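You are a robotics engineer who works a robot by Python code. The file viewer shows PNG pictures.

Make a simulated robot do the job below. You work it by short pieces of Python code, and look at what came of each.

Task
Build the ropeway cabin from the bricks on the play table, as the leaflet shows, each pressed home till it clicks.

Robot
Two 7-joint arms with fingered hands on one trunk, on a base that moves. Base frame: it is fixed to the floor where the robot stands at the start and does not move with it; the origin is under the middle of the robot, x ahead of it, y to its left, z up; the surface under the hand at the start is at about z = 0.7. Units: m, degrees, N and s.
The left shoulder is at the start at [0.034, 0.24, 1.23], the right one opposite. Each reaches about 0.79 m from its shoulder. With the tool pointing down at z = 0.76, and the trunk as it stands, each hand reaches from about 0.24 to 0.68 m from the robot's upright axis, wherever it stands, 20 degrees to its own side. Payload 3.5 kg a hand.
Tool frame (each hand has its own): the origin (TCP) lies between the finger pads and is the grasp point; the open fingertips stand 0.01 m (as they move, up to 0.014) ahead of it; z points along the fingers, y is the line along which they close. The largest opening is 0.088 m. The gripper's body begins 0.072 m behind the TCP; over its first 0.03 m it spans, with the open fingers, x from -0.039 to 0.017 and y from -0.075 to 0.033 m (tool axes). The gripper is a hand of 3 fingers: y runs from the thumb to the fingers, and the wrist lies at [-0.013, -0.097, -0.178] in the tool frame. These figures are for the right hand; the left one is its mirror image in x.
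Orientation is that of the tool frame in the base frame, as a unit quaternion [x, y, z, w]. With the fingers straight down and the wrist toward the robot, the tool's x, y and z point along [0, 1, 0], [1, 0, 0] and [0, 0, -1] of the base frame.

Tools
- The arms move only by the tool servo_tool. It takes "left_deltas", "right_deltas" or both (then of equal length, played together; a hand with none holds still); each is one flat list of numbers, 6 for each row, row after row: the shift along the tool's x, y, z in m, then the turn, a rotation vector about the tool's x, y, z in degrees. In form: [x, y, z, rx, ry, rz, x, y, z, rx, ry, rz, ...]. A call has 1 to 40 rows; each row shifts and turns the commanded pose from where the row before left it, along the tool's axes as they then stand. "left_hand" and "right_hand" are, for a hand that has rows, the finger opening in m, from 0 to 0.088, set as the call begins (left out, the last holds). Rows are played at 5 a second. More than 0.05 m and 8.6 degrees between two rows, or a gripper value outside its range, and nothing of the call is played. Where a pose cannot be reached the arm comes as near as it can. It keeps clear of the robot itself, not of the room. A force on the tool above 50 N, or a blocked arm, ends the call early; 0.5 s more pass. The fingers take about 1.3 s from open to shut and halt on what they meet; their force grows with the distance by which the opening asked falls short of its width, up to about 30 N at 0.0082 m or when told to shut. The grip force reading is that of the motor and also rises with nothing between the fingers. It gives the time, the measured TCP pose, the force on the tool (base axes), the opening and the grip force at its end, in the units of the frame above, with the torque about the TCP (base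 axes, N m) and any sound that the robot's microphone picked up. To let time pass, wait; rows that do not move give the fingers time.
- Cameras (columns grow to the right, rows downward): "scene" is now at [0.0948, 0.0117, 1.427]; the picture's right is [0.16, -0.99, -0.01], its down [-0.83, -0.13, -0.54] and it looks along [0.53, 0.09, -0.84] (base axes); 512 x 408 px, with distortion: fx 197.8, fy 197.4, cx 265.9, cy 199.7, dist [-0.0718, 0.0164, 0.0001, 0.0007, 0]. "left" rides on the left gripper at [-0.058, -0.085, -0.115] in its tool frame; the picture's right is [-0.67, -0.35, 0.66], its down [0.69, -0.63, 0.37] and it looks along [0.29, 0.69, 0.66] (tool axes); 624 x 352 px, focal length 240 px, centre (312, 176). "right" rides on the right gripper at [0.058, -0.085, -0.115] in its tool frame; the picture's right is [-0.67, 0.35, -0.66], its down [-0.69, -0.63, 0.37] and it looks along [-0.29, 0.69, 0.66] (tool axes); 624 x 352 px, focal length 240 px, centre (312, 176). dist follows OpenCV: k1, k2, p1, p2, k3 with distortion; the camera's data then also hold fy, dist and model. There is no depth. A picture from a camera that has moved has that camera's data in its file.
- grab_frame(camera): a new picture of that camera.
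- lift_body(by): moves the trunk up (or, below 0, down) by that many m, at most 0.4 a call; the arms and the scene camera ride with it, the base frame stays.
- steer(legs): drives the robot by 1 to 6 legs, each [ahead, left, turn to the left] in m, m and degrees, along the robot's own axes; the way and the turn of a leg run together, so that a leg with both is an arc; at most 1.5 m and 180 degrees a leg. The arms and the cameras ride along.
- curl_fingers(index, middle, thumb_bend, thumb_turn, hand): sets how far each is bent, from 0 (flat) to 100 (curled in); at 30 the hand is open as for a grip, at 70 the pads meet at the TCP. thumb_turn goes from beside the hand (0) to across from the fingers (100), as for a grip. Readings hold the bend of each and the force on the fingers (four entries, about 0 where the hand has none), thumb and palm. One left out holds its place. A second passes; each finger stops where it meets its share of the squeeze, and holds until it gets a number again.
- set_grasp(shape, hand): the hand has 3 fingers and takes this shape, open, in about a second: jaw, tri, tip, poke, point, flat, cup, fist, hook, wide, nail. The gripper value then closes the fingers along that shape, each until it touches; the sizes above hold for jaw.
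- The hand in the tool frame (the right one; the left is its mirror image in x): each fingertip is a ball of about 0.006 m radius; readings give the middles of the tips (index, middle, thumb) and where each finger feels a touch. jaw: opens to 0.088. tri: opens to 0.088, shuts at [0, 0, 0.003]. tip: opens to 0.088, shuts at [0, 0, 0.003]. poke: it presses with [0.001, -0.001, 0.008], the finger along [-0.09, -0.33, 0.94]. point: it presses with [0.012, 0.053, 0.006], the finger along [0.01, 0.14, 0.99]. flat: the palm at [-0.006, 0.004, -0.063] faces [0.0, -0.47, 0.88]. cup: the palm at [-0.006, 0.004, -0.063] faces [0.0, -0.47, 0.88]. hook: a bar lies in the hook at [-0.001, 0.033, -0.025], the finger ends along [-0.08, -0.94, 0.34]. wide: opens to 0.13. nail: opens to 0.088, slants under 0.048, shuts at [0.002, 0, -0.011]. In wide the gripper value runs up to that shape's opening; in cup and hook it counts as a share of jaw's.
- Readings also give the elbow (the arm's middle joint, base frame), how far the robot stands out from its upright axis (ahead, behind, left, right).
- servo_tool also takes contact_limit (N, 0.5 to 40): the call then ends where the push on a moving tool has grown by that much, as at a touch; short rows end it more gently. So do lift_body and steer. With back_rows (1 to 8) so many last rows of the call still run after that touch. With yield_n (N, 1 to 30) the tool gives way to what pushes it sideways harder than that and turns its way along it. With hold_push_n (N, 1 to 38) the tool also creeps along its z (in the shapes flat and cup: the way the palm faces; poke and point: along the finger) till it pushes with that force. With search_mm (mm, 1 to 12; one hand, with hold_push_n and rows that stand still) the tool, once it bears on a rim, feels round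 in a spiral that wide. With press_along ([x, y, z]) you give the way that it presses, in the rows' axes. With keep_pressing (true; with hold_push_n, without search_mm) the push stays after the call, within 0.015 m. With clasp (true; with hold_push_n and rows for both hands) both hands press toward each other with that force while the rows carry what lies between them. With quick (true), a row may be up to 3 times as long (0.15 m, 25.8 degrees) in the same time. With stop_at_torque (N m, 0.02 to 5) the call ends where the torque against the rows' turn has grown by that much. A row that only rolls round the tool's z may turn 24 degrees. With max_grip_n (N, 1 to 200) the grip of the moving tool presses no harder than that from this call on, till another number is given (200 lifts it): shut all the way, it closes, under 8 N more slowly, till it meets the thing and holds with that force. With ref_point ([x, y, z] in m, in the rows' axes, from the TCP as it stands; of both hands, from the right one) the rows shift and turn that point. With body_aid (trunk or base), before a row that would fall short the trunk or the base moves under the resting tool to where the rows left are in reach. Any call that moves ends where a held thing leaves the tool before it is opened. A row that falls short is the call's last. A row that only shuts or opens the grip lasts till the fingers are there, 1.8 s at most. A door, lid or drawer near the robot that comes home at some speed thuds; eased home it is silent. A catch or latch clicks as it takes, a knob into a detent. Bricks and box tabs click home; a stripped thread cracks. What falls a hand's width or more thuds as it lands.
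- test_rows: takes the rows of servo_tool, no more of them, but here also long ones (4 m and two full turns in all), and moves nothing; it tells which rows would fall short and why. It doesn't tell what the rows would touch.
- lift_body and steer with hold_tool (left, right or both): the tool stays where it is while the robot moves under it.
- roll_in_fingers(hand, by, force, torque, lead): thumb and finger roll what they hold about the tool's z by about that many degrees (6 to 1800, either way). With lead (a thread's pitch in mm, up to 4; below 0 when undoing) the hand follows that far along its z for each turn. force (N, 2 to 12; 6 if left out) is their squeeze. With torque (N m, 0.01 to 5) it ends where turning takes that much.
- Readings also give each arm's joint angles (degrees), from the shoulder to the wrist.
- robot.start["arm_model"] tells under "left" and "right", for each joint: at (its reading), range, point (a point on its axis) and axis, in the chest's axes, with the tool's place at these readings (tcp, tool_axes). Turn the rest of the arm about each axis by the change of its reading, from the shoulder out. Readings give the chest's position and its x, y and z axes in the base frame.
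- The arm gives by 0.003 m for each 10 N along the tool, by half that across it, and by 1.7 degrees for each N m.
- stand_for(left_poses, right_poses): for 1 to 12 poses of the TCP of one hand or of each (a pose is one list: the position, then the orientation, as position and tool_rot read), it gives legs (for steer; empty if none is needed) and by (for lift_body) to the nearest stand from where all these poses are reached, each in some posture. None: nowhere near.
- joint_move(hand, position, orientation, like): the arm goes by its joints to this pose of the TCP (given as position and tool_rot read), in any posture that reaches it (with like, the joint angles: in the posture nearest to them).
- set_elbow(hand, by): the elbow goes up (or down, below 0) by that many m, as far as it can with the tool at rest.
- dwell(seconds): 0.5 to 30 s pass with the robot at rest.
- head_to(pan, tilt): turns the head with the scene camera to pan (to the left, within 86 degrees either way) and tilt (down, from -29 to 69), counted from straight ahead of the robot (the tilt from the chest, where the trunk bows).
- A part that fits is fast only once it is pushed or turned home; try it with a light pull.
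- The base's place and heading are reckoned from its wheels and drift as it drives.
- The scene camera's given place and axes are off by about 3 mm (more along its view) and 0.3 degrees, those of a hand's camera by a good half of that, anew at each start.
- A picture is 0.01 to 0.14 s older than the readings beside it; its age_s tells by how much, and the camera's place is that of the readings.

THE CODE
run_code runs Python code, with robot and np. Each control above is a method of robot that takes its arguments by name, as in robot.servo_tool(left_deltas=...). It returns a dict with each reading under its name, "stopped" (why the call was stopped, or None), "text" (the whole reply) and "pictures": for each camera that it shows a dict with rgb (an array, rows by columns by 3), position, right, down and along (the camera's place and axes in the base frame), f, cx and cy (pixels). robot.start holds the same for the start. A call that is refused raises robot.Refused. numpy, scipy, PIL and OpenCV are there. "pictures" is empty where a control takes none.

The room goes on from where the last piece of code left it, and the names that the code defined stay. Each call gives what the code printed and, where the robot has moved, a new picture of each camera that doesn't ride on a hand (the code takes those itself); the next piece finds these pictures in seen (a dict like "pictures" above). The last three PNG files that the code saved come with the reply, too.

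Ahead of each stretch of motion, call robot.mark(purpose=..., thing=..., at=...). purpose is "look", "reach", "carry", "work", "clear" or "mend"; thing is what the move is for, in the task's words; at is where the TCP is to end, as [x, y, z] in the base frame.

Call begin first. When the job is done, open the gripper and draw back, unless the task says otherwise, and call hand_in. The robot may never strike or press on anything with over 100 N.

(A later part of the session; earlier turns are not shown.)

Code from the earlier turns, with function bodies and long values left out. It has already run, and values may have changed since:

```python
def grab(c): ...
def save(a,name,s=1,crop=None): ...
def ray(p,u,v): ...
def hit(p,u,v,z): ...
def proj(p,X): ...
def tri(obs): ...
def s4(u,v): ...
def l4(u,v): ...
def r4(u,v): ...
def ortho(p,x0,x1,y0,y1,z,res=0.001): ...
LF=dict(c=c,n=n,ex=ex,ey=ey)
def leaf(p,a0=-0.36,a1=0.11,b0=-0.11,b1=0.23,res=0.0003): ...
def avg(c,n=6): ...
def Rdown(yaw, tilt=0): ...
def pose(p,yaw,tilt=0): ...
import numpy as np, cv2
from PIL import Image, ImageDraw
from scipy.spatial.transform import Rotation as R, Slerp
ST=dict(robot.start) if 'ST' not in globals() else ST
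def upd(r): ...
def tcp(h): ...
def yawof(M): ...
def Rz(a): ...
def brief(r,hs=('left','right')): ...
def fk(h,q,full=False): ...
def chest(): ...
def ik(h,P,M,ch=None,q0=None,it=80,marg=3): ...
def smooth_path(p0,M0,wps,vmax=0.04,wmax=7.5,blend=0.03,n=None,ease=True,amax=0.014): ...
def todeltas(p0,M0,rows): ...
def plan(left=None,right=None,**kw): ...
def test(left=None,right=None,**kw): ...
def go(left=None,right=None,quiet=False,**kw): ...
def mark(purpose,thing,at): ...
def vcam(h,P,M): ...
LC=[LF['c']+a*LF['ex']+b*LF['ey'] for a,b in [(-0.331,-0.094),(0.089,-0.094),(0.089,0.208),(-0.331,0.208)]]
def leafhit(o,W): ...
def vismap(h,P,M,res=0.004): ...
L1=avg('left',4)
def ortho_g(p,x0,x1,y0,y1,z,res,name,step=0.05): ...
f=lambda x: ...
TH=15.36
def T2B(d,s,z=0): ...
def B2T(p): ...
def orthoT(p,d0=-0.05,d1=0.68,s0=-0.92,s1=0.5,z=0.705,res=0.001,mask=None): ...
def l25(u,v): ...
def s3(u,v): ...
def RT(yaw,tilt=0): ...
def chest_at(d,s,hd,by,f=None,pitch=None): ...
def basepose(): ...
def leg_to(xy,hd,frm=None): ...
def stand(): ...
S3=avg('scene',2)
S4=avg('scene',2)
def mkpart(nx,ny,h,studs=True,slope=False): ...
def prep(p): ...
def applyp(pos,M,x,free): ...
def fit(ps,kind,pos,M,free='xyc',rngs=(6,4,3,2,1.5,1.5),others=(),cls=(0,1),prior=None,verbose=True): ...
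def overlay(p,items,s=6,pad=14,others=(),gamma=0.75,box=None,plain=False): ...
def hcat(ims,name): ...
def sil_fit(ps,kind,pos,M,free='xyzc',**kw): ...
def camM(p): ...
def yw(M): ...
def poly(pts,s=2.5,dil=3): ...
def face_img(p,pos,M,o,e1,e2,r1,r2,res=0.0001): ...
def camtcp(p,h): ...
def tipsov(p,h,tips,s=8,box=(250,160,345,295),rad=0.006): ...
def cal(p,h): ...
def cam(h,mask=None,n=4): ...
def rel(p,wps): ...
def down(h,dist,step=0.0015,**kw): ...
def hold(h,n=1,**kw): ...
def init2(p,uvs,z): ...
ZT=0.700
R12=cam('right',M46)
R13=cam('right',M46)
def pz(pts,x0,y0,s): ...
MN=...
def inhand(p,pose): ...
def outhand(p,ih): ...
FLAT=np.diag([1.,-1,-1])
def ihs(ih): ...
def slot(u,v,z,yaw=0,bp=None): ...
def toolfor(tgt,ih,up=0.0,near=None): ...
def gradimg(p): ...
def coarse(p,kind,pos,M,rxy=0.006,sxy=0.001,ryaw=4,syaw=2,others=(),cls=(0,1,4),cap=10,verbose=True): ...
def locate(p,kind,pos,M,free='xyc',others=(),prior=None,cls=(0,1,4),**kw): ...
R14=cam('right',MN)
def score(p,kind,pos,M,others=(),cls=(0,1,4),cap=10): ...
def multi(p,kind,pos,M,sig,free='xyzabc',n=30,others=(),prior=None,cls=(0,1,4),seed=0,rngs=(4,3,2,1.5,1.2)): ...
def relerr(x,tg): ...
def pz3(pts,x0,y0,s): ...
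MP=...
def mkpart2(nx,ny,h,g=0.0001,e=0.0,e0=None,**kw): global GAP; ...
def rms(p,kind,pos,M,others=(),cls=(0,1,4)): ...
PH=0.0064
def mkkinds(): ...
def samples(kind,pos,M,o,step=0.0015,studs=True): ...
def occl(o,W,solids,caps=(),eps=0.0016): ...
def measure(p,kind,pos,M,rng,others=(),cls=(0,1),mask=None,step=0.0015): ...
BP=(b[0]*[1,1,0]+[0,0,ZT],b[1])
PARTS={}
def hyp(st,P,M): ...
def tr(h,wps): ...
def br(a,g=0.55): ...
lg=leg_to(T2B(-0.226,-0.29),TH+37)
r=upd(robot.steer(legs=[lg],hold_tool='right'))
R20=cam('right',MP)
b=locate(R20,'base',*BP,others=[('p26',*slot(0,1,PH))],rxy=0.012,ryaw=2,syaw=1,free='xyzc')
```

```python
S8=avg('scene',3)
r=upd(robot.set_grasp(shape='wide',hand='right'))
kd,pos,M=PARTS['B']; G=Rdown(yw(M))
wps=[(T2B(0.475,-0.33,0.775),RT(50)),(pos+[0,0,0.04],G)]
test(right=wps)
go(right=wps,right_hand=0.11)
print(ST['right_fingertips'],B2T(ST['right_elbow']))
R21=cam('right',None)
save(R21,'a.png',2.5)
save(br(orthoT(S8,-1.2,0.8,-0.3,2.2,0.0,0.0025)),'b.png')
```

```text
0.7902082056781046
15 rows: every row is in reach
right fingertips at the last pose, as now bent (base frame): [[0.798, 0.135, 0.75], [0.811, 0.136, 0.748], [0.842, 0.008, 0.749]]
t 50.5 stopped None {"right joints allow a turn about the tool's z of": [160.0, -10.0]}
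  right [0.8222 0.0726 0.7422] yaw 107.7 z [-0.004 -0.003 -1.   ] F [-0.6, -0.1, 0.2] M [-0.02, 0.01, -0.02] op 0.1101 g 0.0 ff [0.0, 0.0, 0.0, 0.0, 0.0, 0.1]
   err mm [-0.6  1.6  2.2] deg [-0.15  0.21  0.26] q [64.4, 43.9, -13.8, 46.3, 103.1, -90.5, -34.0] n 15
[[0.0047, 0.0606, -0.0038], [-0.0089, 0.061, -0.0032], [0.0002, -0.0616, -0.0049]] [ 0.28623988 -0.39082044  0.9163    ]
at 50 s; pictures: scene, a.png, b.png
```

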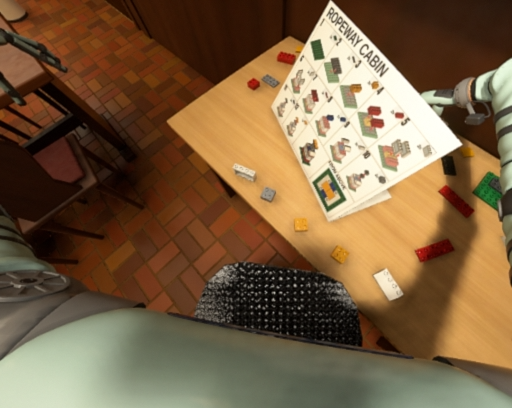

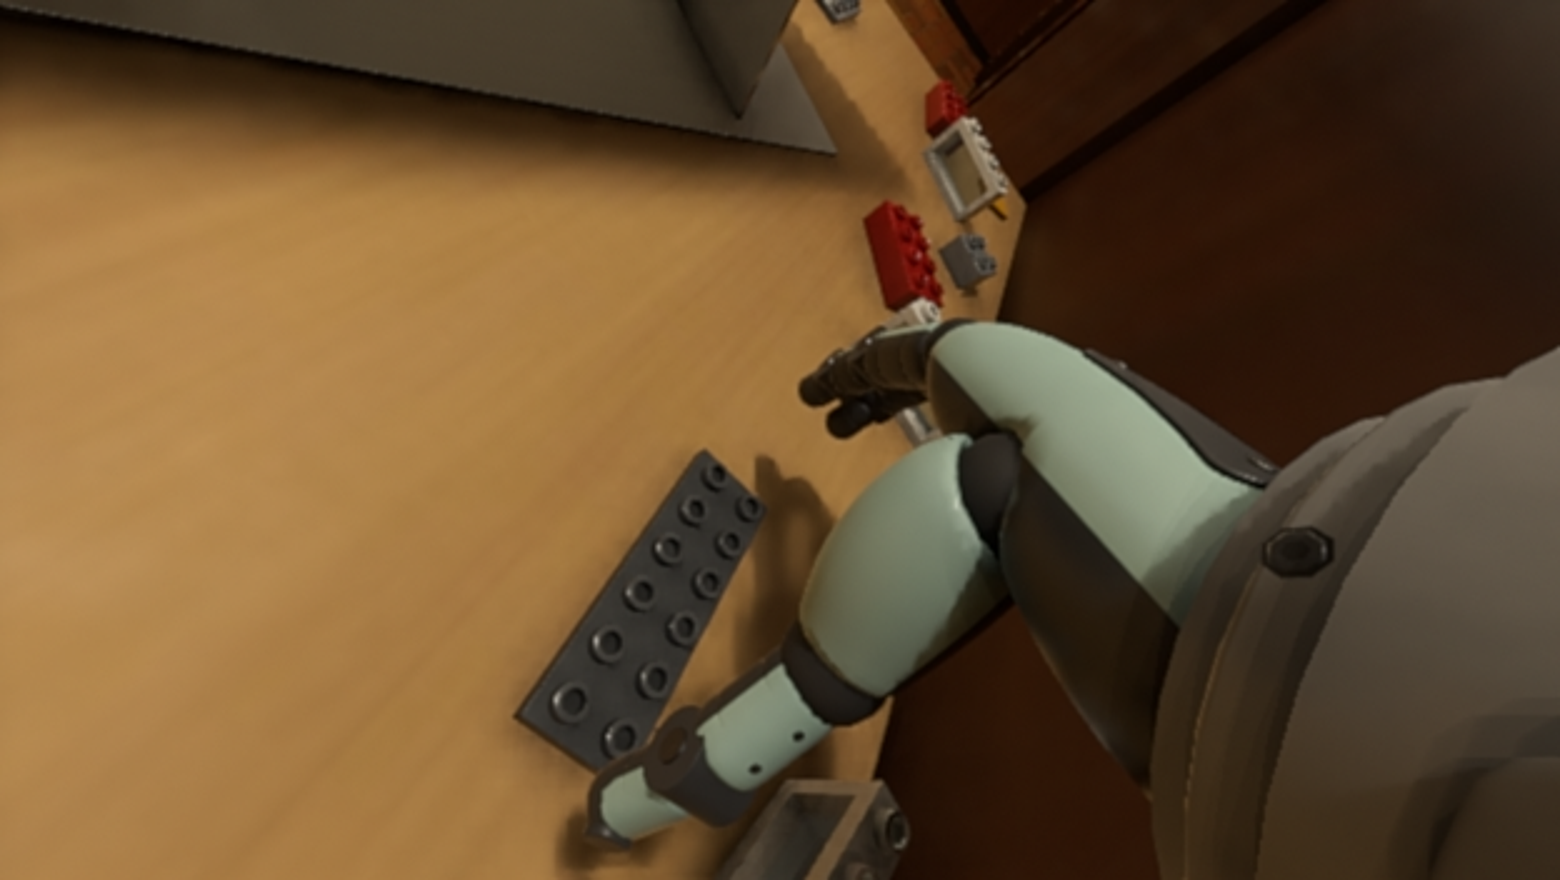

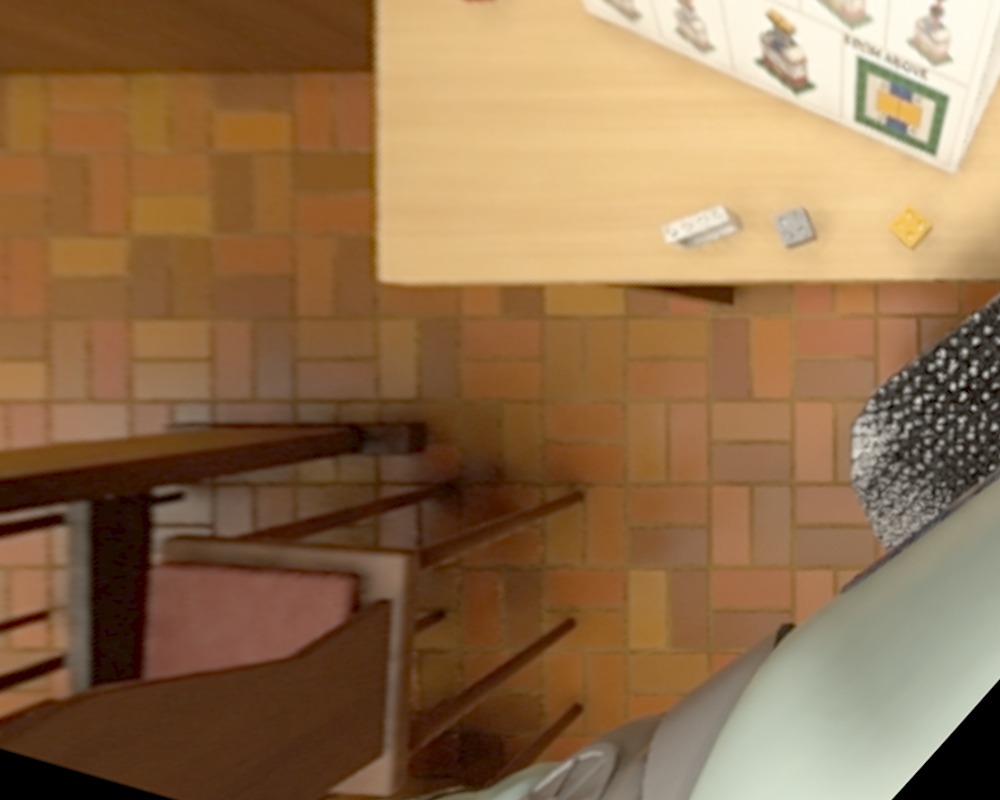

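```python
MW=poly([(1560,340),(1275,440),(1095,340),(960,315),(875,325),(830,345),(793,385),(800,410),(825,440),(860,440),(900,420),(905,445),(820,540),(790,625),(775,650),(680,700),(640,750),(600,768),(582,790),(583,845),(620,855),(680,825),(730,830),(770,790),(850,732),(890,700),(1010,605),(1060,700),(1150,800),(1160,880),(1560,880)])
R21['mask']=MW
x=locate(R21,'p26',*PARTS['B'][1:],rxy=0.006,ryaw=3,syaw=1,free='xyzc'); print(B2T(x[0]),yw(x[1])-TH)
G=Rdown(yw(x[1])); c=x[0]*[1,1,0]-G@np.array([-0.001,0,0]); zt=x[0][2]
mark('reach','second dark grey 2x6 plate',c+[0,0,0.704])
go(right=rel(R21,[(c+[0,0,zt+0.025],G),(c+[0,0,zt+0.0095],G)]),vmax=0.014,amax=0.007,blend=0.008,right_hand=0.103); print(ST['right_fingertips'])
r=down('right',0.009,0.001,contact_limit=1.5); print(ST['right_fingertips'])
R22=cam('right',MW)
x2=locate(R22,'p26',*x,rxy=0.004,ryaw=2,syaw=1,free='xyzc'); print(ihs(inhand(R22,x2)))
save(overlay(R22,[('p26',*x2)],5,pad=30),'a.png')
```

```text
coarse p26 score 0.70 shift [ 1. -1.] yaw 0.0
p26 pos [0.8237 0.0692 0.7005] yaw 107.55 up [0. 0.] moved [-0.  -0.9  0.5] n 363 med 0.11 in 0.99
[ 0.51764761 -0.15149799  0.70054712] 92.18886393529988
t 52.2 stopped None {"right joints allow a turn about the tool's z of": [150.0, -10.0]}
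  right [0.8239 0.0688 0.7084] yaw 107.5 z [ 0.004  0.003 -1.   ] F [-0.7, 0.3, 0.3] M [0.04, -0.02, -0.03] op 0.1026 g 0.1 ff [0.0, 0.0, 0.1, 0.0, 0.0, 0.1]
   err mm [ 0.4 -0.7 -2.3] deg [ 0.13 -0.32 -0.06] q [63.2, 42.0, -13.2, 42.3, 101.2, -86.6, -40.0] n 4
[[0.0048, 0.0562, -0.0021], [-0.0088, 0.0575, -0.0008], [-0.0004, -0.0582, -0.0028]]
t 54.0 stopped stopped in row 6 (right hand): the force on the tool changed by as much as was asked; the commanded pose now lies on the row's line, as far along as the tool got {"right joints allow a turn about the tool's z of": [150.0, -10.0], 'stopped in row 6 (right hand)': "the force on the tool changed by as much as was asked; the commanded pose now lies on the row's line, as far along as the tool got"}
  right [0.8242 0.0682 0.7055] yaw 107.5 z [ 0.003  0.005 -1.   ] F [-0.5, -0.1, -0.4] M [0.03, 0.0, 0.0] op 0.1032 g 0.0 ff [0.0, 0.0, 0.0, 0.0, 0.0, 0.0]
[[0.0048, 0.0562, -0.0021], [-0.0088, 0.0575, -0.0008], [-0.0004, -0.0582, -0.0028]]
coarse p26 score 0.59 shift [0. 0.] yaw 0.0
p26 pos [0.8247 0.0696 0.6996] yaw 107.68 up [0. 0.] moved [ 0.9  0.4 -1. ] n 331 med 0.18 in 0.95
inhand [-0.3 -0.3  5.8] rot [ 0.2  0.3 -0.1]
at 54 s; pictures: scene, a.png
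```

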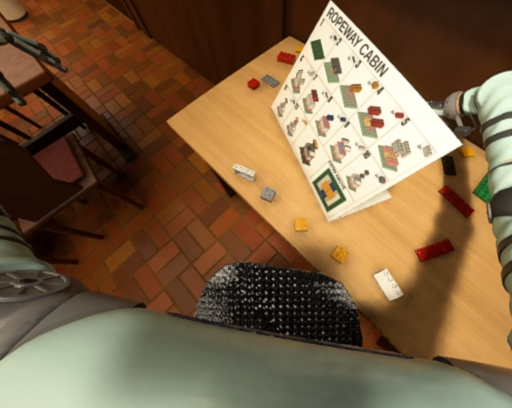

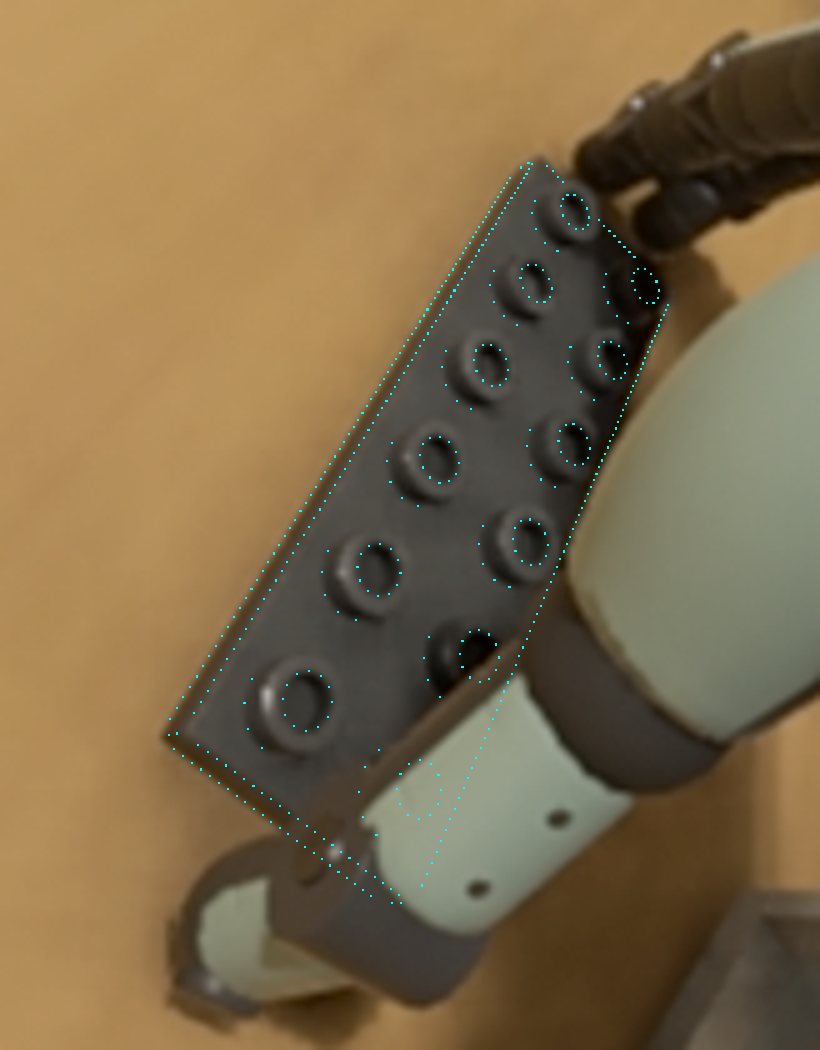

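```python
r=hold('right',2,hold_push_n=3); print(ST['right_fingertips'])
r=hold('right',2,right_hand=0.08,max_grip_n=10,hold_push_n=3); print(ST['right_fingertips'])
R23=cam('right',MW)
x2=locate(R23,'p26',*x2,rxy=0.004,ryaw=2,syaw=1,free='xyzc'); print(ihs(inhand(R23,x2)))
save(overlay(R23,[('p26',*x2)],4,pad=30),'a.png')
```

```text
t 54.6 stopped None {'left_mean force': [0.02, 0.27, 0.09], 'right_mean force': [0.1, 0.1, 1.38], 'right_touch': [None, [-0.0067, 0.0615, 0.0046], None], "right joints allow a turn about the tool's z of": [150.0, -10.0]}
  right [0.8244 0.0683 0.705 ] yaw 107.5 z [ 0.005  0.007 -1.   ] F [0.2, 0.1, 2.0] M [0.14, 0.05, -0.02] op 0.1033 g 0.1 ff [0.0, 2.3, 0.0, 0.1, 0.0, 0.1]
[[0.0048, 0.0562, -0.0021], [-0.0088, 0.0575, -0.0008], [-0.0004, -0.0582, -0.0028]]
t 55.5 stopped None {'left_mean force': [-0.03, 0.58, 0.13], 'right_mean force': [-0.69, 1.08, 6.41], 'right_touch': [None, [-0.0066, 0.0574, 0.0078], [-0.0005, -0.0485, -0.0006]], "right joints allow a turn about the tool's z of": [150.0, -10.0]}
  right [0.8235 0.0705 0.7083] yaw 107.6 z [ 0.002  0.014 -1.   ] F [-1.0, 1.8, 5.5] M [0.31, 0.07, 0.02] op 0.0898 g 0.1 ff [0.3, 5.6, 0.0, 0.0, 0.4, 0.0]
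[[0.0044, 0.0518, 0.0007], [-0.0097, 0.0543, 0.0028], [0.0003, -0.0553, -0.0002]]
coarse p26 score 0.54 shift [0. 1.] yaw 1.0
p26 pos [0.8248 0.0698 0.7004] yaw 108.15 up [0. 0.] moved [ 0.1 -0.8  0.8] n 331 med 0.15 in 0.96
inhand [-0.3 -1.   8.1] rot [ 0.9  0.4 -0.5]
at 56 s; pictures: scene, a.png
```

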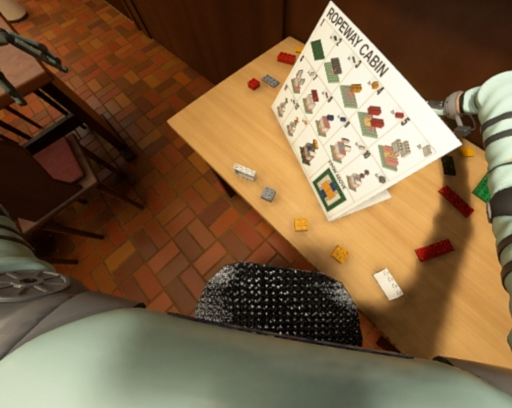

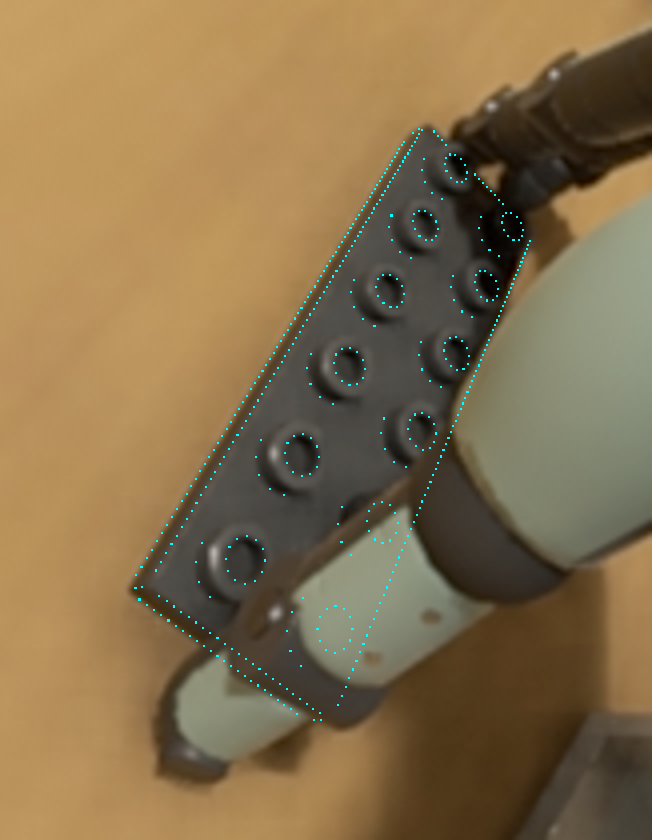

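```python
r=hold('right',3,right_hand=0.07,max_grip_n=10); print(ST['right_fingertips'],ST['right_bend'])
```

```text
t 56.5 stopped None {'left_mean force': [0.28, -0.03, 0.11], 'right_mean force': [-0.47, 1.03, 6.12], 'right_touch': [[0.005, 0.0469, 0.0021], [-0.0074, 0.0517, 0.0059], [-0.0004, -0.0488, 0.0021]], "right joints allow a turn about the tool's z of": [150.0, -10.0]}
  right [0.824  0.0703 0.7086] yaw 107.5 z [ 0.003  0.009 -1.   ] F [-0.7, 0.5, 7.2] M [0.05, 0.03, -0.03] op 0.0879 g 9.9 ff [7.2, 4.1, 0.1, 0.0, 9.6, 0.0]
[[0.0051, 0.0506, 0.0025], [-0.0099, 0.0514, 0.0021], [0.0003, -0.0521, -0.0004]] [29.0, 29.0, 18.0, 97.0]
at 57 s; pictures: scene
```

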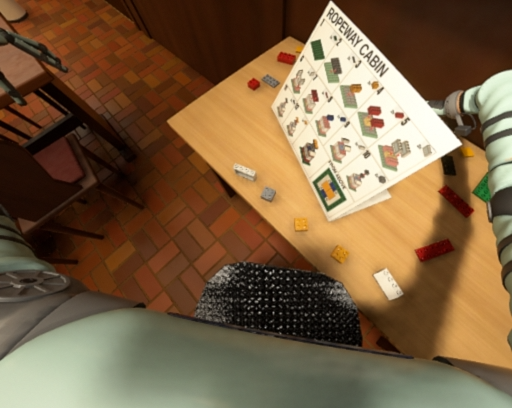

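```python
r=upd(robot.servo_tool(right_deltas=[0,0,0,-1.0,0,0]*2,ref_point=[0,0.052,0.008],right_hand=0.098)); brief(r,['right']); print(ST['right_fingertips'])
r=hold('right',4,right_hand=0.07,max_grip_n=10); print(ST['right_fingertips'])
```

```text
t 58.3 stopped None {'right_touch': [None, None, [-0.0007, -0.0575, 0.0029]], "right joints allow a turn about the tool's z of": [160.0, -10.0]}
  right [0.8222 0.0695 0.7051] yaw 107.7 z [-0.006  0.036 -0.999] F [0.7, 2.6, 4.9] M [-0.29, -0.07, 0.0] op 0.094 g 0.1 ff [0.1, 0.0, 0.0, 0.1, 5.6, 0.1]
[[0.0046, 0.0533, 0.0003], [-0.0099, 0.0543, 0.0003], [-0.0015, -0.0553, -0.0008]]
t 59.5 stopped None {'left_mean force': [0.13, -0.11, -0.15], 'right_mean force': [0.22, 0.55, 7.11], 'right_touch': [[0.0051, 0.0454, 0.0021], [-0.0082, 0.0515, 0.0069], [0.0002, -0.0522, -0.0005]], "right joints allow a turn about the tool's z of": [160.0, -10.0]}
  right [0.8247 0.0682 0.7077] yaw 107.6 z [-0.01   0.037 -0.999] F [0.5, -1.9, 9.3] M [-0.05, -0.03, -0.05] op 0.0919 g 9.7 ff [7.5, 3.1, 0.0, 0.1, 12.4, 0.1]
[[0.0054, 0.0495, 0.0015], [-0.0094, 0.0514, 0.0018], [-0.0012, -0.0553, -0.0007]]
at 60 s; pictures: scene
```

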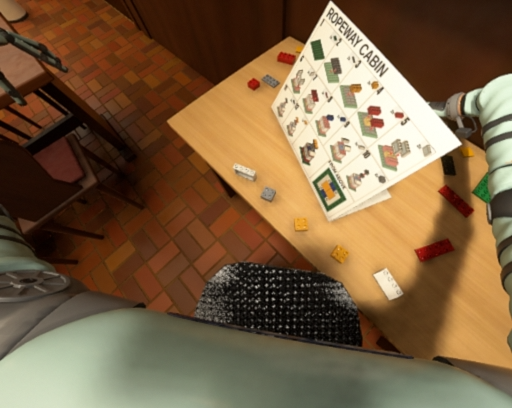

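```python
mark('carry','second dark grey 2x6 plate',[0.8247,0.068,0.725])
P,M=tcp('right'); v=M.T@np.array([0,0,1.])
rows=[0.004,0.007,0.007,0.005]
r=upd(robot.servo_tool(right_deltas=[float(x) for s in rows for x in list(v*s)+[0,0,0]])); brief(r,['right']); print(ST['right_fingertips'])
MW2=poly([(1560,340),(1275,440),(1095,340),(960,315),(875,325),(820,350),(770,400),(775,440),(810,465),(850,460),(900,430),(820,540),(790,610),(765,620),(670,670),(630,720),(590,735),(570,770),(575,815),(620,830),(680,800),(730,800),(770,760),(850,715),(890,690),(1010,605),(1060,700),(1150,800),(1160,880),(1560,880)])
R24=cam('right',MW2)
x2=multi(R24,'p26',*outhand(R24,(np.array([-0.0003,-0.002,0.008]),FLAT@Rz(90))),dict(x=1,y=1,z=1,a=2,b=2,c=1),n=12); IH=inhand(R24,x2); print(ihs(IH))
save(overlay(R24,[('p26',*x2)],5,pad=30),'a.png')
```

```text
t 60.9 stopped stopped in row 4 (right hand): the held thing left the tool; the commanded pose is now the measured one {"right joints allow a turn about the tool's z of": [160.0, -10.0], 'stopped in row 4 (right hand)': 'the held thing left the tool; the commanded pose is now the measured one'}
  right [0.8247 0.0678 0.7236] yaw 107.6 z [-0.01   0.037 -0.999] F [-1.1, -0.1, 0.4] M [0.0, 0.0, 0.04] op 0.0688 g 10.1 ff [0.0, 0.0, 0.0, 0.1, 0.0, 0.1]
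[[0.0051, 0.0352, 0.0041], [-0.0093, 0.0391, 0.0042], [0.0007, -0.0349, 0.005]]
p26 scores [0.174, 0.171, 0.168, 0.155, 0.155, 0.149]
p26 pos [0.8274 0.0662 0.7167] yaw -72.32 up [-0.006  0.118] moved [ 0.   0.3 -0.2] n 269 med 0.02 in 0.95
inhand [-1.9 -3.   6.8] rot [8.7 1.8 0.1]
at 61 s; pictures: scene, a.png
```

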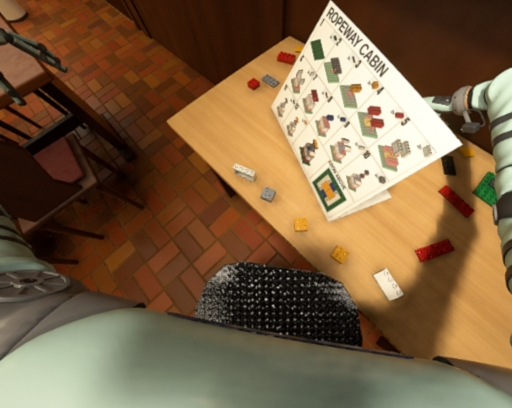

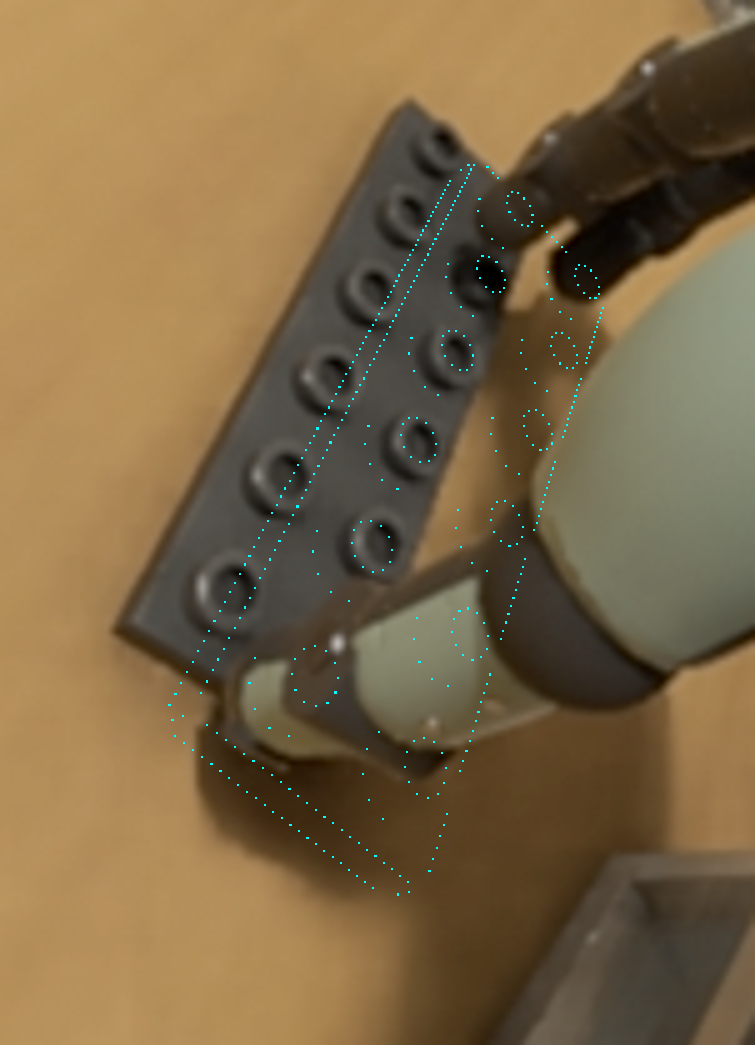

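```python
lib5=r'''
def _tri_pts(a,b,c,n=14): return np.array([a+(b-a)*i/n+(c-a)*j/n for i in range(n+1) for j in range(n+1-i)])
_LC=np.array(LC); _bk=np.cross([0,0,1],LF['ex']); _bk=_bk*np.sign(_bk[0])
OBS=np.vstack([np.array([_LC[0]+(_LC[1]-_LC[0])*i/42+(_LC[3]-_LC[0])*j/30 for i in range(43) for j in range(31)])]+
   [_tri_pts(_LC[0]+(_LC[1]-_LC[0])*f,_LC[0]+(_LC[1]-_LC[0])*f+0.185*_bk,_LC[0]+(_LC[1]-_LC[0])*f+(_LC[3]-_LC[0])*0.85) for f in (0.18,0.82)])
def segd(P,a,b):
    t=np.clip((P-a)@(b-a)/((b-a)@(b-a)+1e-12),0,1); return np.linalg.norm(P-a-t[:,None]*(b-a),axis=1).min()
def boxd(X,lo,hi): return np.linalg.norm(np.maximum(np.maximum(np.array(lo)-X,X-np.array(hi)),0),axis=-1)
def caps(h,pts,P,M):
    sx=1 if h=='right' else -1; f=lambda *v:P+M@np.array([v[0]*sx,v[1],v[2]])
    return dict(up=(pts[1],pts[3],0.062),fore=(pts[3],pts[5],0.055),wr=(pts[5],f(-0.012,-0.045,-0.115),0.05),palm=(f(-0.005,-0.02,-0.09),f(0,0.02,-0.055),0.028),cam=(f(0.05,-0.09,-0.12),f(0.068,-0.092,-0.122),0.03))
def clear(h,pts,P,M):
    out={}
    for k,(a,b,r) in caps(h,pts,P,M).items():
        X=np.array([B2T(a+(b-a)*t) for t in np.linspace(0,1,9)])
        for nm,v in (('leaf',segd(OBS,a,b)),('table',boxd(X,(0,-0.856,0.66),(0.62,0.439,0.70)).min()),('sill',boxd(X,(0.56,-1.3,1.02),(0.8,0.28,1.07)).min()),('wall',0.63-X[:,0].max())):
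            if nm=='table' and k=='palm': continue
            if nm not in out or v-r<out[nm][0]: out[nm]=(round(float(v-r),3),k)
    return out
def check(h,wps,ch=None,q0=None,start=None,verbose=True,**kw):
    rows=smooth_path(*(start or tcp(h)),wps,**kw); q=np.array(q0 if q0 is not None else ST[h+'_joint angles'],float); worst={}; em=0
    for P,M in rows:
        q,e,pts=ik(h,P,M,ch,q,marg=2); em=max(em,e)
        for k,v in clear(h,pts,P,M).items():
            if k not in worst or v[0]<worst[k][0]: worst[k]=v
    if verbose: print('check',h,'ikerr %.4f'%em,worst,'q',q.round(0),'elbow',B2T(pts[3]).round(3))
    return q,em,worst
'''
open('lib5.py','w').write(lib5); exec(lib5)
R24['mask']=MW2
x=locate(R24,'p26',np.array([0.8248,0.0698,0.7]),Rz(108),rxy=0.008,ryaw=6,syaw=1,free='xyzc'); print(B2T(x[0]),yw(x[1])-TH)
PARTS['B']=('p26',)+x
G=Rdown(yw(x[1])-90); c=x[0]*[1,1,0]
P,M=tcp('right')
check('right',[(P+[0,0,0.02],M),(c+[0,0,0.745],Rdown(60)),(c+[0,0,0.73],G),(c+[0,0,0.695],G)])
test(right=[(P+[0,0,0.02],M),(c+[0,0,0.745],Rdown(60)),(c+[0,0,0.73],G),(c+[0,0,0.695],G)])
W3=locate(R21,'win',T2B(0.578,-0.198,ZT),Rz(TH+71),rxy=0.01,ryaw=4,cls=(0,1)); print(B2T(W3[0]))
```

```text
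coarse p26 score 0.56 shift [-8.  8.] yaw 5.0
p26 pos [0.8166 0.0784 0.6984] yaw 113.14 up [0. 0.] moved [-0.2  0.6 -1.6] n 338 med 0.14 in 0.98
[ 0.51316925 -0.14065294  0.69843069] 97.78165919789093
check right ikerr 0.0002 {'leaf': (0.07, 'fore'), 'table': (0.06, 'wr'), 'sill': (0.053, 'fore'), 'wall': (0.04, 'fore')} q [ 54.  39. -23.  73.  44. -87.  79.] elbow [ 0.253 -0.4    0.86 ]
15 rows: every row is in reach
right fingertips at the last pose, as now bent (base frame): [[0.847, 0.098, 0.691], [0.856, 0.086, 0.691], [0.784, 0.066, 0.691]]
coarse win score 0.27 shift [ 6. -1.] yaw 0.0
win pos [0.8994 0.039  0.7   ] yaw 86.62 up [0. 0.] moved [-0.9 -0.3  0. ] n 67 med 0.08 in 0.88
[ 0.58259792 -0.20065548  0.7       ]
at 61 s; pictures: scene
```

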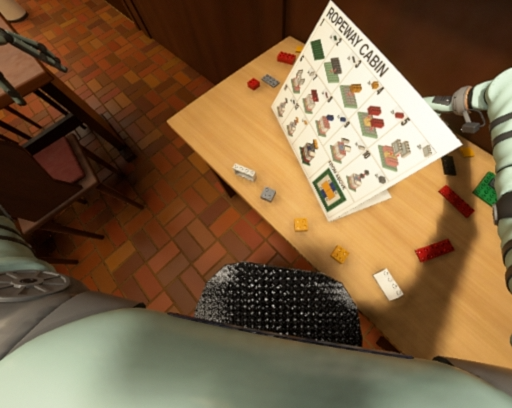

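```python
mark('mend','second dark grey 2x6 plate',c+[0,0,0.696])
r=upd(robot.set_grasp(shape='nail',hand='right'))
P,M=tcp('right')
go(right=rel(R24,[(R24['tcp']+[-0.002,0.002,0.012],Rdown(95)),(c+[0,0,0.728],Rdown(45)),(c+[0,0,0.716],G)]),right_hand=0.043,wmax=8,blend=0.02)
print(ST['right_fingertips'],B2T(ST['right_elbow']))
R25=cam('right',MN)
x=locate(R25,'p26',*x,rxy=0.004,ryaw=2,syaw=1,free='xyzc'); print(ihs(inhand(R25,x)))
save(overlay(R25,[('p26',*x)],4,pad=40),'a.png')
for nm,p,ih in (('R12',R12,(np.array([0.0014,-0.0008,-0.004]),FLAT)),('R13',R13,(np.array([0.0015,0.0,0.0]),R.from_rotvec([-2,-4,0],degrees=True).as_matrix()@FLAT)),('R14',R14,(np.array([0.001,-0.001,0.0]),R.from_rotvec([0,-14,-1],degrees=True).as_matrix()@FLAT))):
    p=cal(p,'right'); xx=fit(p,'p26',*outhand(p,ih),free='xyzabc',rngs=(3,2,1.5,1.2),cls=(0,1,4),verbose=False); print(nm,ihs(inhand(p,xx)))
```

```text
t 65.0 stopped None {"right joints allow a turn about the tool's z of": [70.0, -90.0]}
  right [0.8171 0.0786 0.7173] yaw 23.0 z [-0.001  0.003 -1.   ] F [-0.3, 0.1, -0.5] M [0.01, 0.04, 0.0] op 0.0438 g 0.0 ff [0.0, 0.0, 0.0, 0.0, 0.1, 0.0]
   err mm [0.7 0.4 1.3] deg [ 0.16 -0.   -0.13] q [53.8, 38.4, -19.4, 76.0, 45.0, -93.0, 79.2] n 14
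[[0.0001, 0.0278, -0.0109], [-0.0081, -0.0033, -0.0398], [0.0016, -0.0283, -0.012]] [ 0.25446795 -0.40304111  0.8617    ]
coarse p26 score 0.47 shift [0. 2.] yaw -1.0
p26 pos [0.816  0.0801 0.6988] yaw 111.98 up [0. 0.] moved [-0.5 -0.4  0.4] n 229 med 0.13 in 1.00
inhand [-0.2  0.5 17.7] rot [-0.1 -0.1  1.1]
R12 inhand [ 1.3 -0.1 -3. ] rot [-0.8 -0.4  0.5]
R13 inhand [ 1.6 -0.1 -0.4] rot [-3.2 -4.1 -0.2]
R14 inhand [ 0.7 -0.8  0.1] rot [  0.2 -13.9  -1.2]
at 65 s; pictures: scene, a.png
```

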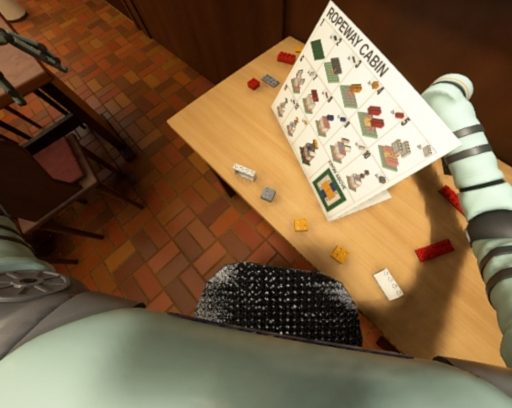

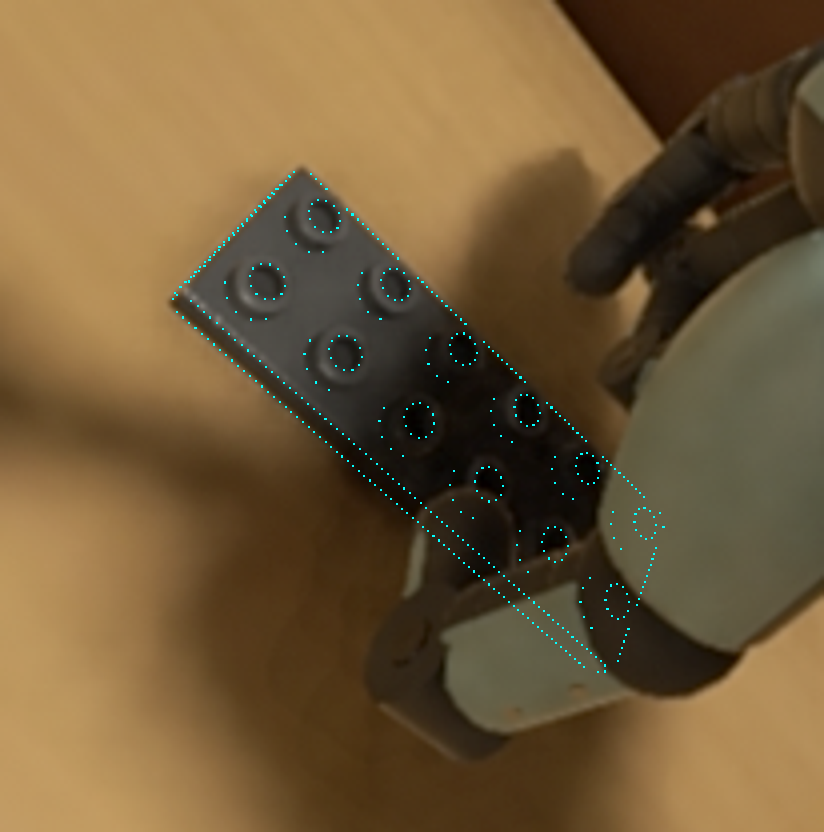

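```python
G=Rdown(yw(x[1])-90); c=x[0]-G@np.array([-0.0007,-0.0005,0])
go(right=rel(R25,[(c+[0,0,-0.0005],G)]),vmax=0.012,amax=0.007)
r=hold('right',3,hold_push_n=3); print(ST['right_fingertips'])
r=hold('right',2,right_hand=0.0,max_grip_n=4.5,hold_push_n=3); print(ST['right_fingertips'])
R26=cam('right',MN)
x=locate(R26,'p26',*x,rxy=0.003,ryaw=2,syaw=1,free='xyzc'); print(ihs(inhand(R26,x)))
save(overlay(R26,[('p26',*x)],4,pad=30),'a.png')
```

```text
t 65.8 stopped None {"right joints allow a turn about the tool's z of": [60.0, -90.0]}
  right [0.8147 0.079  0.6982] yaw 22.2 z [-0.001 -0.002 -1.   ] F [-0.7, 0.3, 0.1] M [0.02, 0.0, -0.02] op 0.0438 g 0.2 ff [0.0, 0.0, 0.0, 0.0, 0.0, 0.0]
   err mm [-3.1 -0.5 -0.9] deg [-0.18  0.18  0.23] q [53.3, 37.4, -20.4, 73.8, 42.7, -90.4, 79.5] n 3
t 67.0 stopped None {'left_mean force': [-0.2, 0.31, 0.13], 'right_mean force': [0.18, 0.02, -0.13], 'right_touch': [[0.0031, 0.0246, -0.0041], None, [-0.0012, -0.0239, -0.004]], "right joints allow a turn about the tool's z of": [60.0, -90.0]}
  right [0.8152 0.0798 0.695 ] yaw 22.2 z [-0.001 -0.002 -1.   ] F [0.1, -0.6, 1.7] M [0.02, 0.04, 0.0] op 0.0438 g 0.1 ff [0.7, 0.0, 0.0, 0.0, 0.4, 0.0]
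[[0.0004, 0.0273, -0.0108], [-0.0081, -0.0033, -0.0398], [0.0002, -0.0273, -0.0124]]
t 68.7 stopped None {'left_mean force': [0.06, 0.09, 0.37], 'right_mean force': [0.62, 0.05, 2.31], 'right_touch': [[0.0021, 0.0154, -0.0085], None, [0.0014, -0.0171, -0.0114]], "right joints allow a turn about the tool's z of": [60.0, -90.0]}
  right [0.8165 0.0801 0.6957] yaw 22.2 z [ 0.002 -0.001 -1.   ] F [1.3, 0.0, 2.4] M [0.01, 0.01, 0.01] op 0.0279 g 4.7 ff [6.1, 0.0, 0.0, 0.0, 4.5, 0.1]
[[0.0016, 0.0189, -0.0114], [-0.0077, -0.0026, -0.045], [0.0013, -0.0211, -0.0121]]
coarse p26 score 0.39 shift [ 0. -1.] yaw 2.0
p26 pos [0.8142 0.0787 0.7009] yaw 113.66 up [0. 0.] moved [-1.8 -0.4  2. ] n 187 med 0.14 in 0.98
inhand [-0.7 -0.7 -4.5] rot [ 0.1  0.1 -1.5]
at 69 s; pictures: scene, a.png
```

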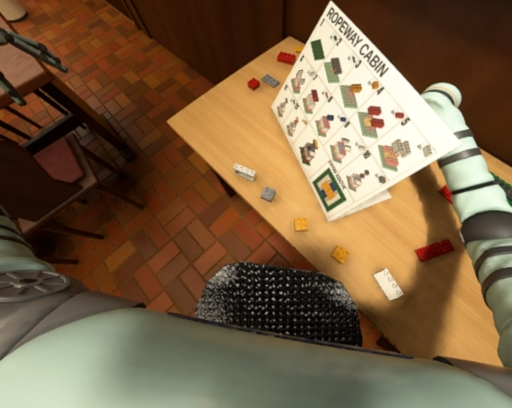

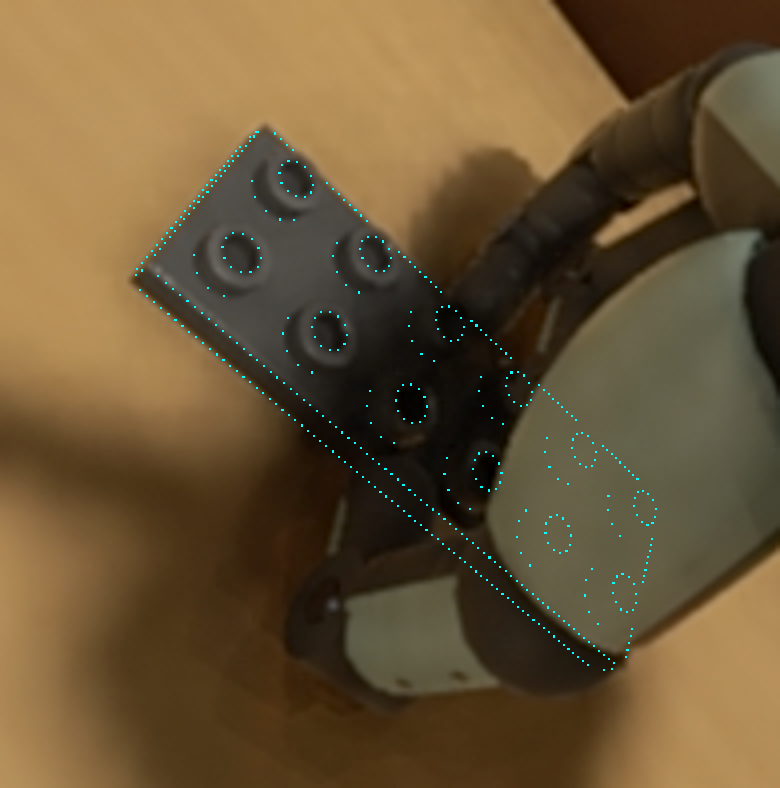

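```python
BP=(b[0]*[1,1,0]+[0,0,ZT],b[1])
BUILT=[('p26',(0,1,PH,0))]
def built(bp=None): return [(k,)+slot(*a,bp=bp) for k,a in BUILT]
IH=(np.array([-0.0007,-0.0005,-0.001]),Rz(-1)@FLAT)
tg=slot(0,-1,PH); Pg,Mg=toolfor(tg,IH,0.017,Rdown(13))
P,M=tcp('right')
mark('carry','second dark grey 2x6 plate',Pg-[0,0,0.013])
wps=[(P*[1,1,0]+[0,0,0.734],M),(Pg*[1,1,0]+[-0.01,0.03,0.736],Mg),(Pg,Mg)]
check('right',wps)
go(right=wps,vmax=0.034,amax=0.008,blend=0.018); print(ST['right_fingertips'])
R27=cam('right',MN)
x=multi(R27,'p26',*outhand(R27,IH),dict(x=1,y=1,z=1,a=5,b=3,c=1),n=20); IH2=inhand(R27,x); print(ihs(IH2))
def locbase(p,others=(),rxy=0.005,ryaw=2,free='xyzc'):
    global BP
    ot=built()+list(others)
    b=locate(p,'base',*BP,others=ot,rxy=rxy,ryaw=ryaw,syaw=1,free=free); 
    BP=(b[0]*[1,1,0]+[0,0,ZT],b[1]); return b
b=locbase(R27,[('p26',*x)])
print(relerr(x,slot(0,-1,PH,bp=b)))
save(overlay(R27,[('p26',*x),('base',*b)]+built(b),4.5,pad=10),'a.png')
```

```text
check right ikerr 0.0002 {'leaf': (0.068, 'fore'), 'table': (0.07, 'wr'), 'sill': (0.126, 'fore'), 'wall': (0.069, 'palm')} q [  4.  61.  15. 100.  59. -81.  70.] elbow [ 0.156 -0.635  0.889]
t 72.8 stopped None {'right_touch': [[-0.0018, 0.0149, -0.0066], None, [-0.0021, -0.0168, -0.0056]], "right joints allow a turn about the tool's z of": [130.0, -140.0]}
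  right [ 0.8777 -0.2405  0.7203] yaw 12.3 z [ 0.001  0.002 -1.   ] F [0.8, 0.4, 0.7] M [0.0, 0.0, 0.0] op 0.0251 g 4.5 ff [5.2, 0.0, 0.1, 0.0, 4.7, 0.1]
   err mm [-1.5 -0.9 -2.1] deg [ 0.09 -0.07 -0.08] q [3.4, 60.5, 15.9, 100.7, 59.0, -81.5, 69.7] n 15
[[0.0018, 0.0184, -0.0102], [-0.0089, -0.0025, -0.0472], [0.0006, -0.0215, -0.0106]]
p26 scores [0.44, 0.367, 0.356, 0.352, 0.349, 0.328]
p26 pos [ 0.8801 -0.2421  0.7171] yaw 102.48 up [-0.077  0.143] moved [ 0.1  0.  -0.2] n 195 med 0.09 in 0.93
inhand [-1.9  0.6  3.9] rot [-2.5 -9.  -0.4]
coarse base score 0.49 shift [ 1. -3.] yaw 1.0
base pos [ 0.8953 -0.2402  0.7003] yaw 104.00 up [0. 0.] moved [-0.2 -0.5  0.3] n 390 med 0.15 in 0.98
off (u,-v,z) mm [ 1.78 -0.76 10.32] rot [-2.42  9.02 -1.32]
at 73 s; pictures: scene, a.png
```

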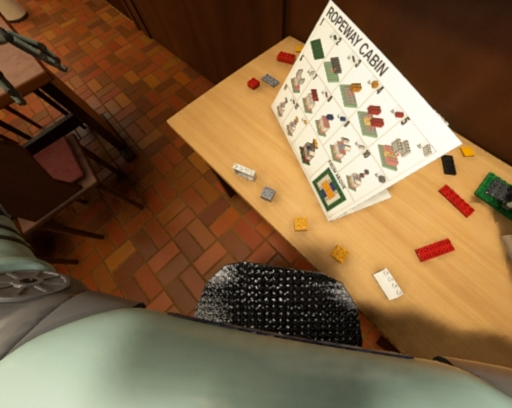

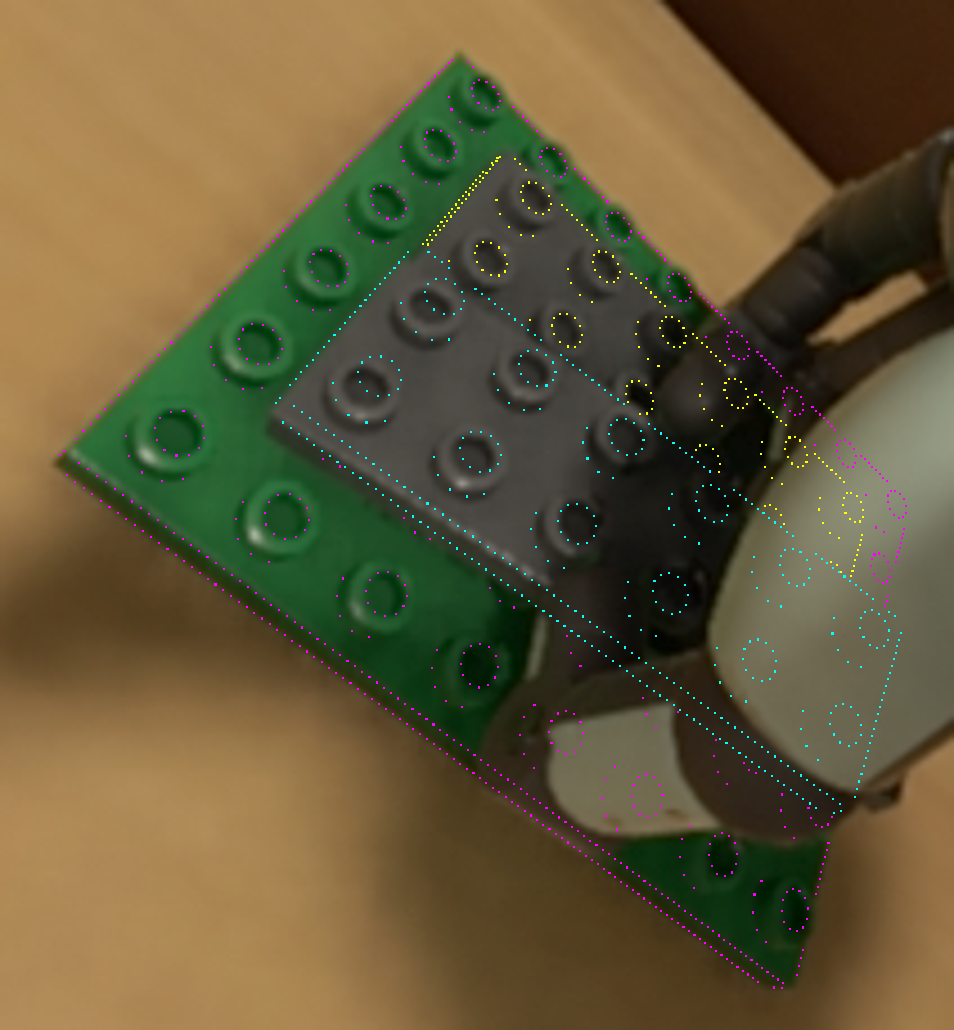

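```python
def heldfit(p,kind,ih,tilts=(-20,-15,-10,-5,0,5),n=4,sig=dict(x=1,y=1,z=1,a=3,b=2,c=1),prior=None,others=()):
    out=[]; rg=np.random.default_rng(1)
    for t in tilts:
        for i in range(n):
            x=outhand(p,(ih[0],R.from_rotvec([0,t,0],degrees=True).as_matrix()@ih[1]))
            x=applyp(*x,(rg.normal(size=len(sig))*list(sig.values()))*(i>0),''.join(sig))
            x=fit(p,kind,*x,free='xyzabc',rngs=(4,3,2,1.5,1.2),cls=(0,1,4),verbose=False,prior=prior,others=others)
            out.append((score(p,kind,*x),x))
    out.sort(key=lambda t:-t[0]); print([round(o[0],3) for o in out[:6]])
    x=fit(p,kind,*out[0][1],free='xyzabc',rngs=(1.5,1.2),cls=(0,1,4),prior=prior,others=others); print(ihs(inhand(p,x))); return x
x=heldfit(R27,'p26',IH); IH2=inhand(R27,x)
print(relerr(x,slot(0,-1,PH,bp=b)))
save(overlay(R27,[('p26',*x),('base',*b)]+built(b),4.5,pad=10),'a.png')
```

```text
[0.64, 0.64, 0.64, 0.64, 0.64, 0.64]
p26 pos [ 0.8782 -0.2422  0.7211] yaw 102.89 up [-0.096  0.255] moved [-0. -0.  0.] n 195 med 0.13 in 0.99
inhand [-1.6 -1.3 -0.1] rot [ -2.1 -15.7  -0.8]
off (u,-v,z) mm [ 2.16  1.09 14.34] rot [-1.91 15.71 -0.82]
at 73 s; pictures: a.png
```

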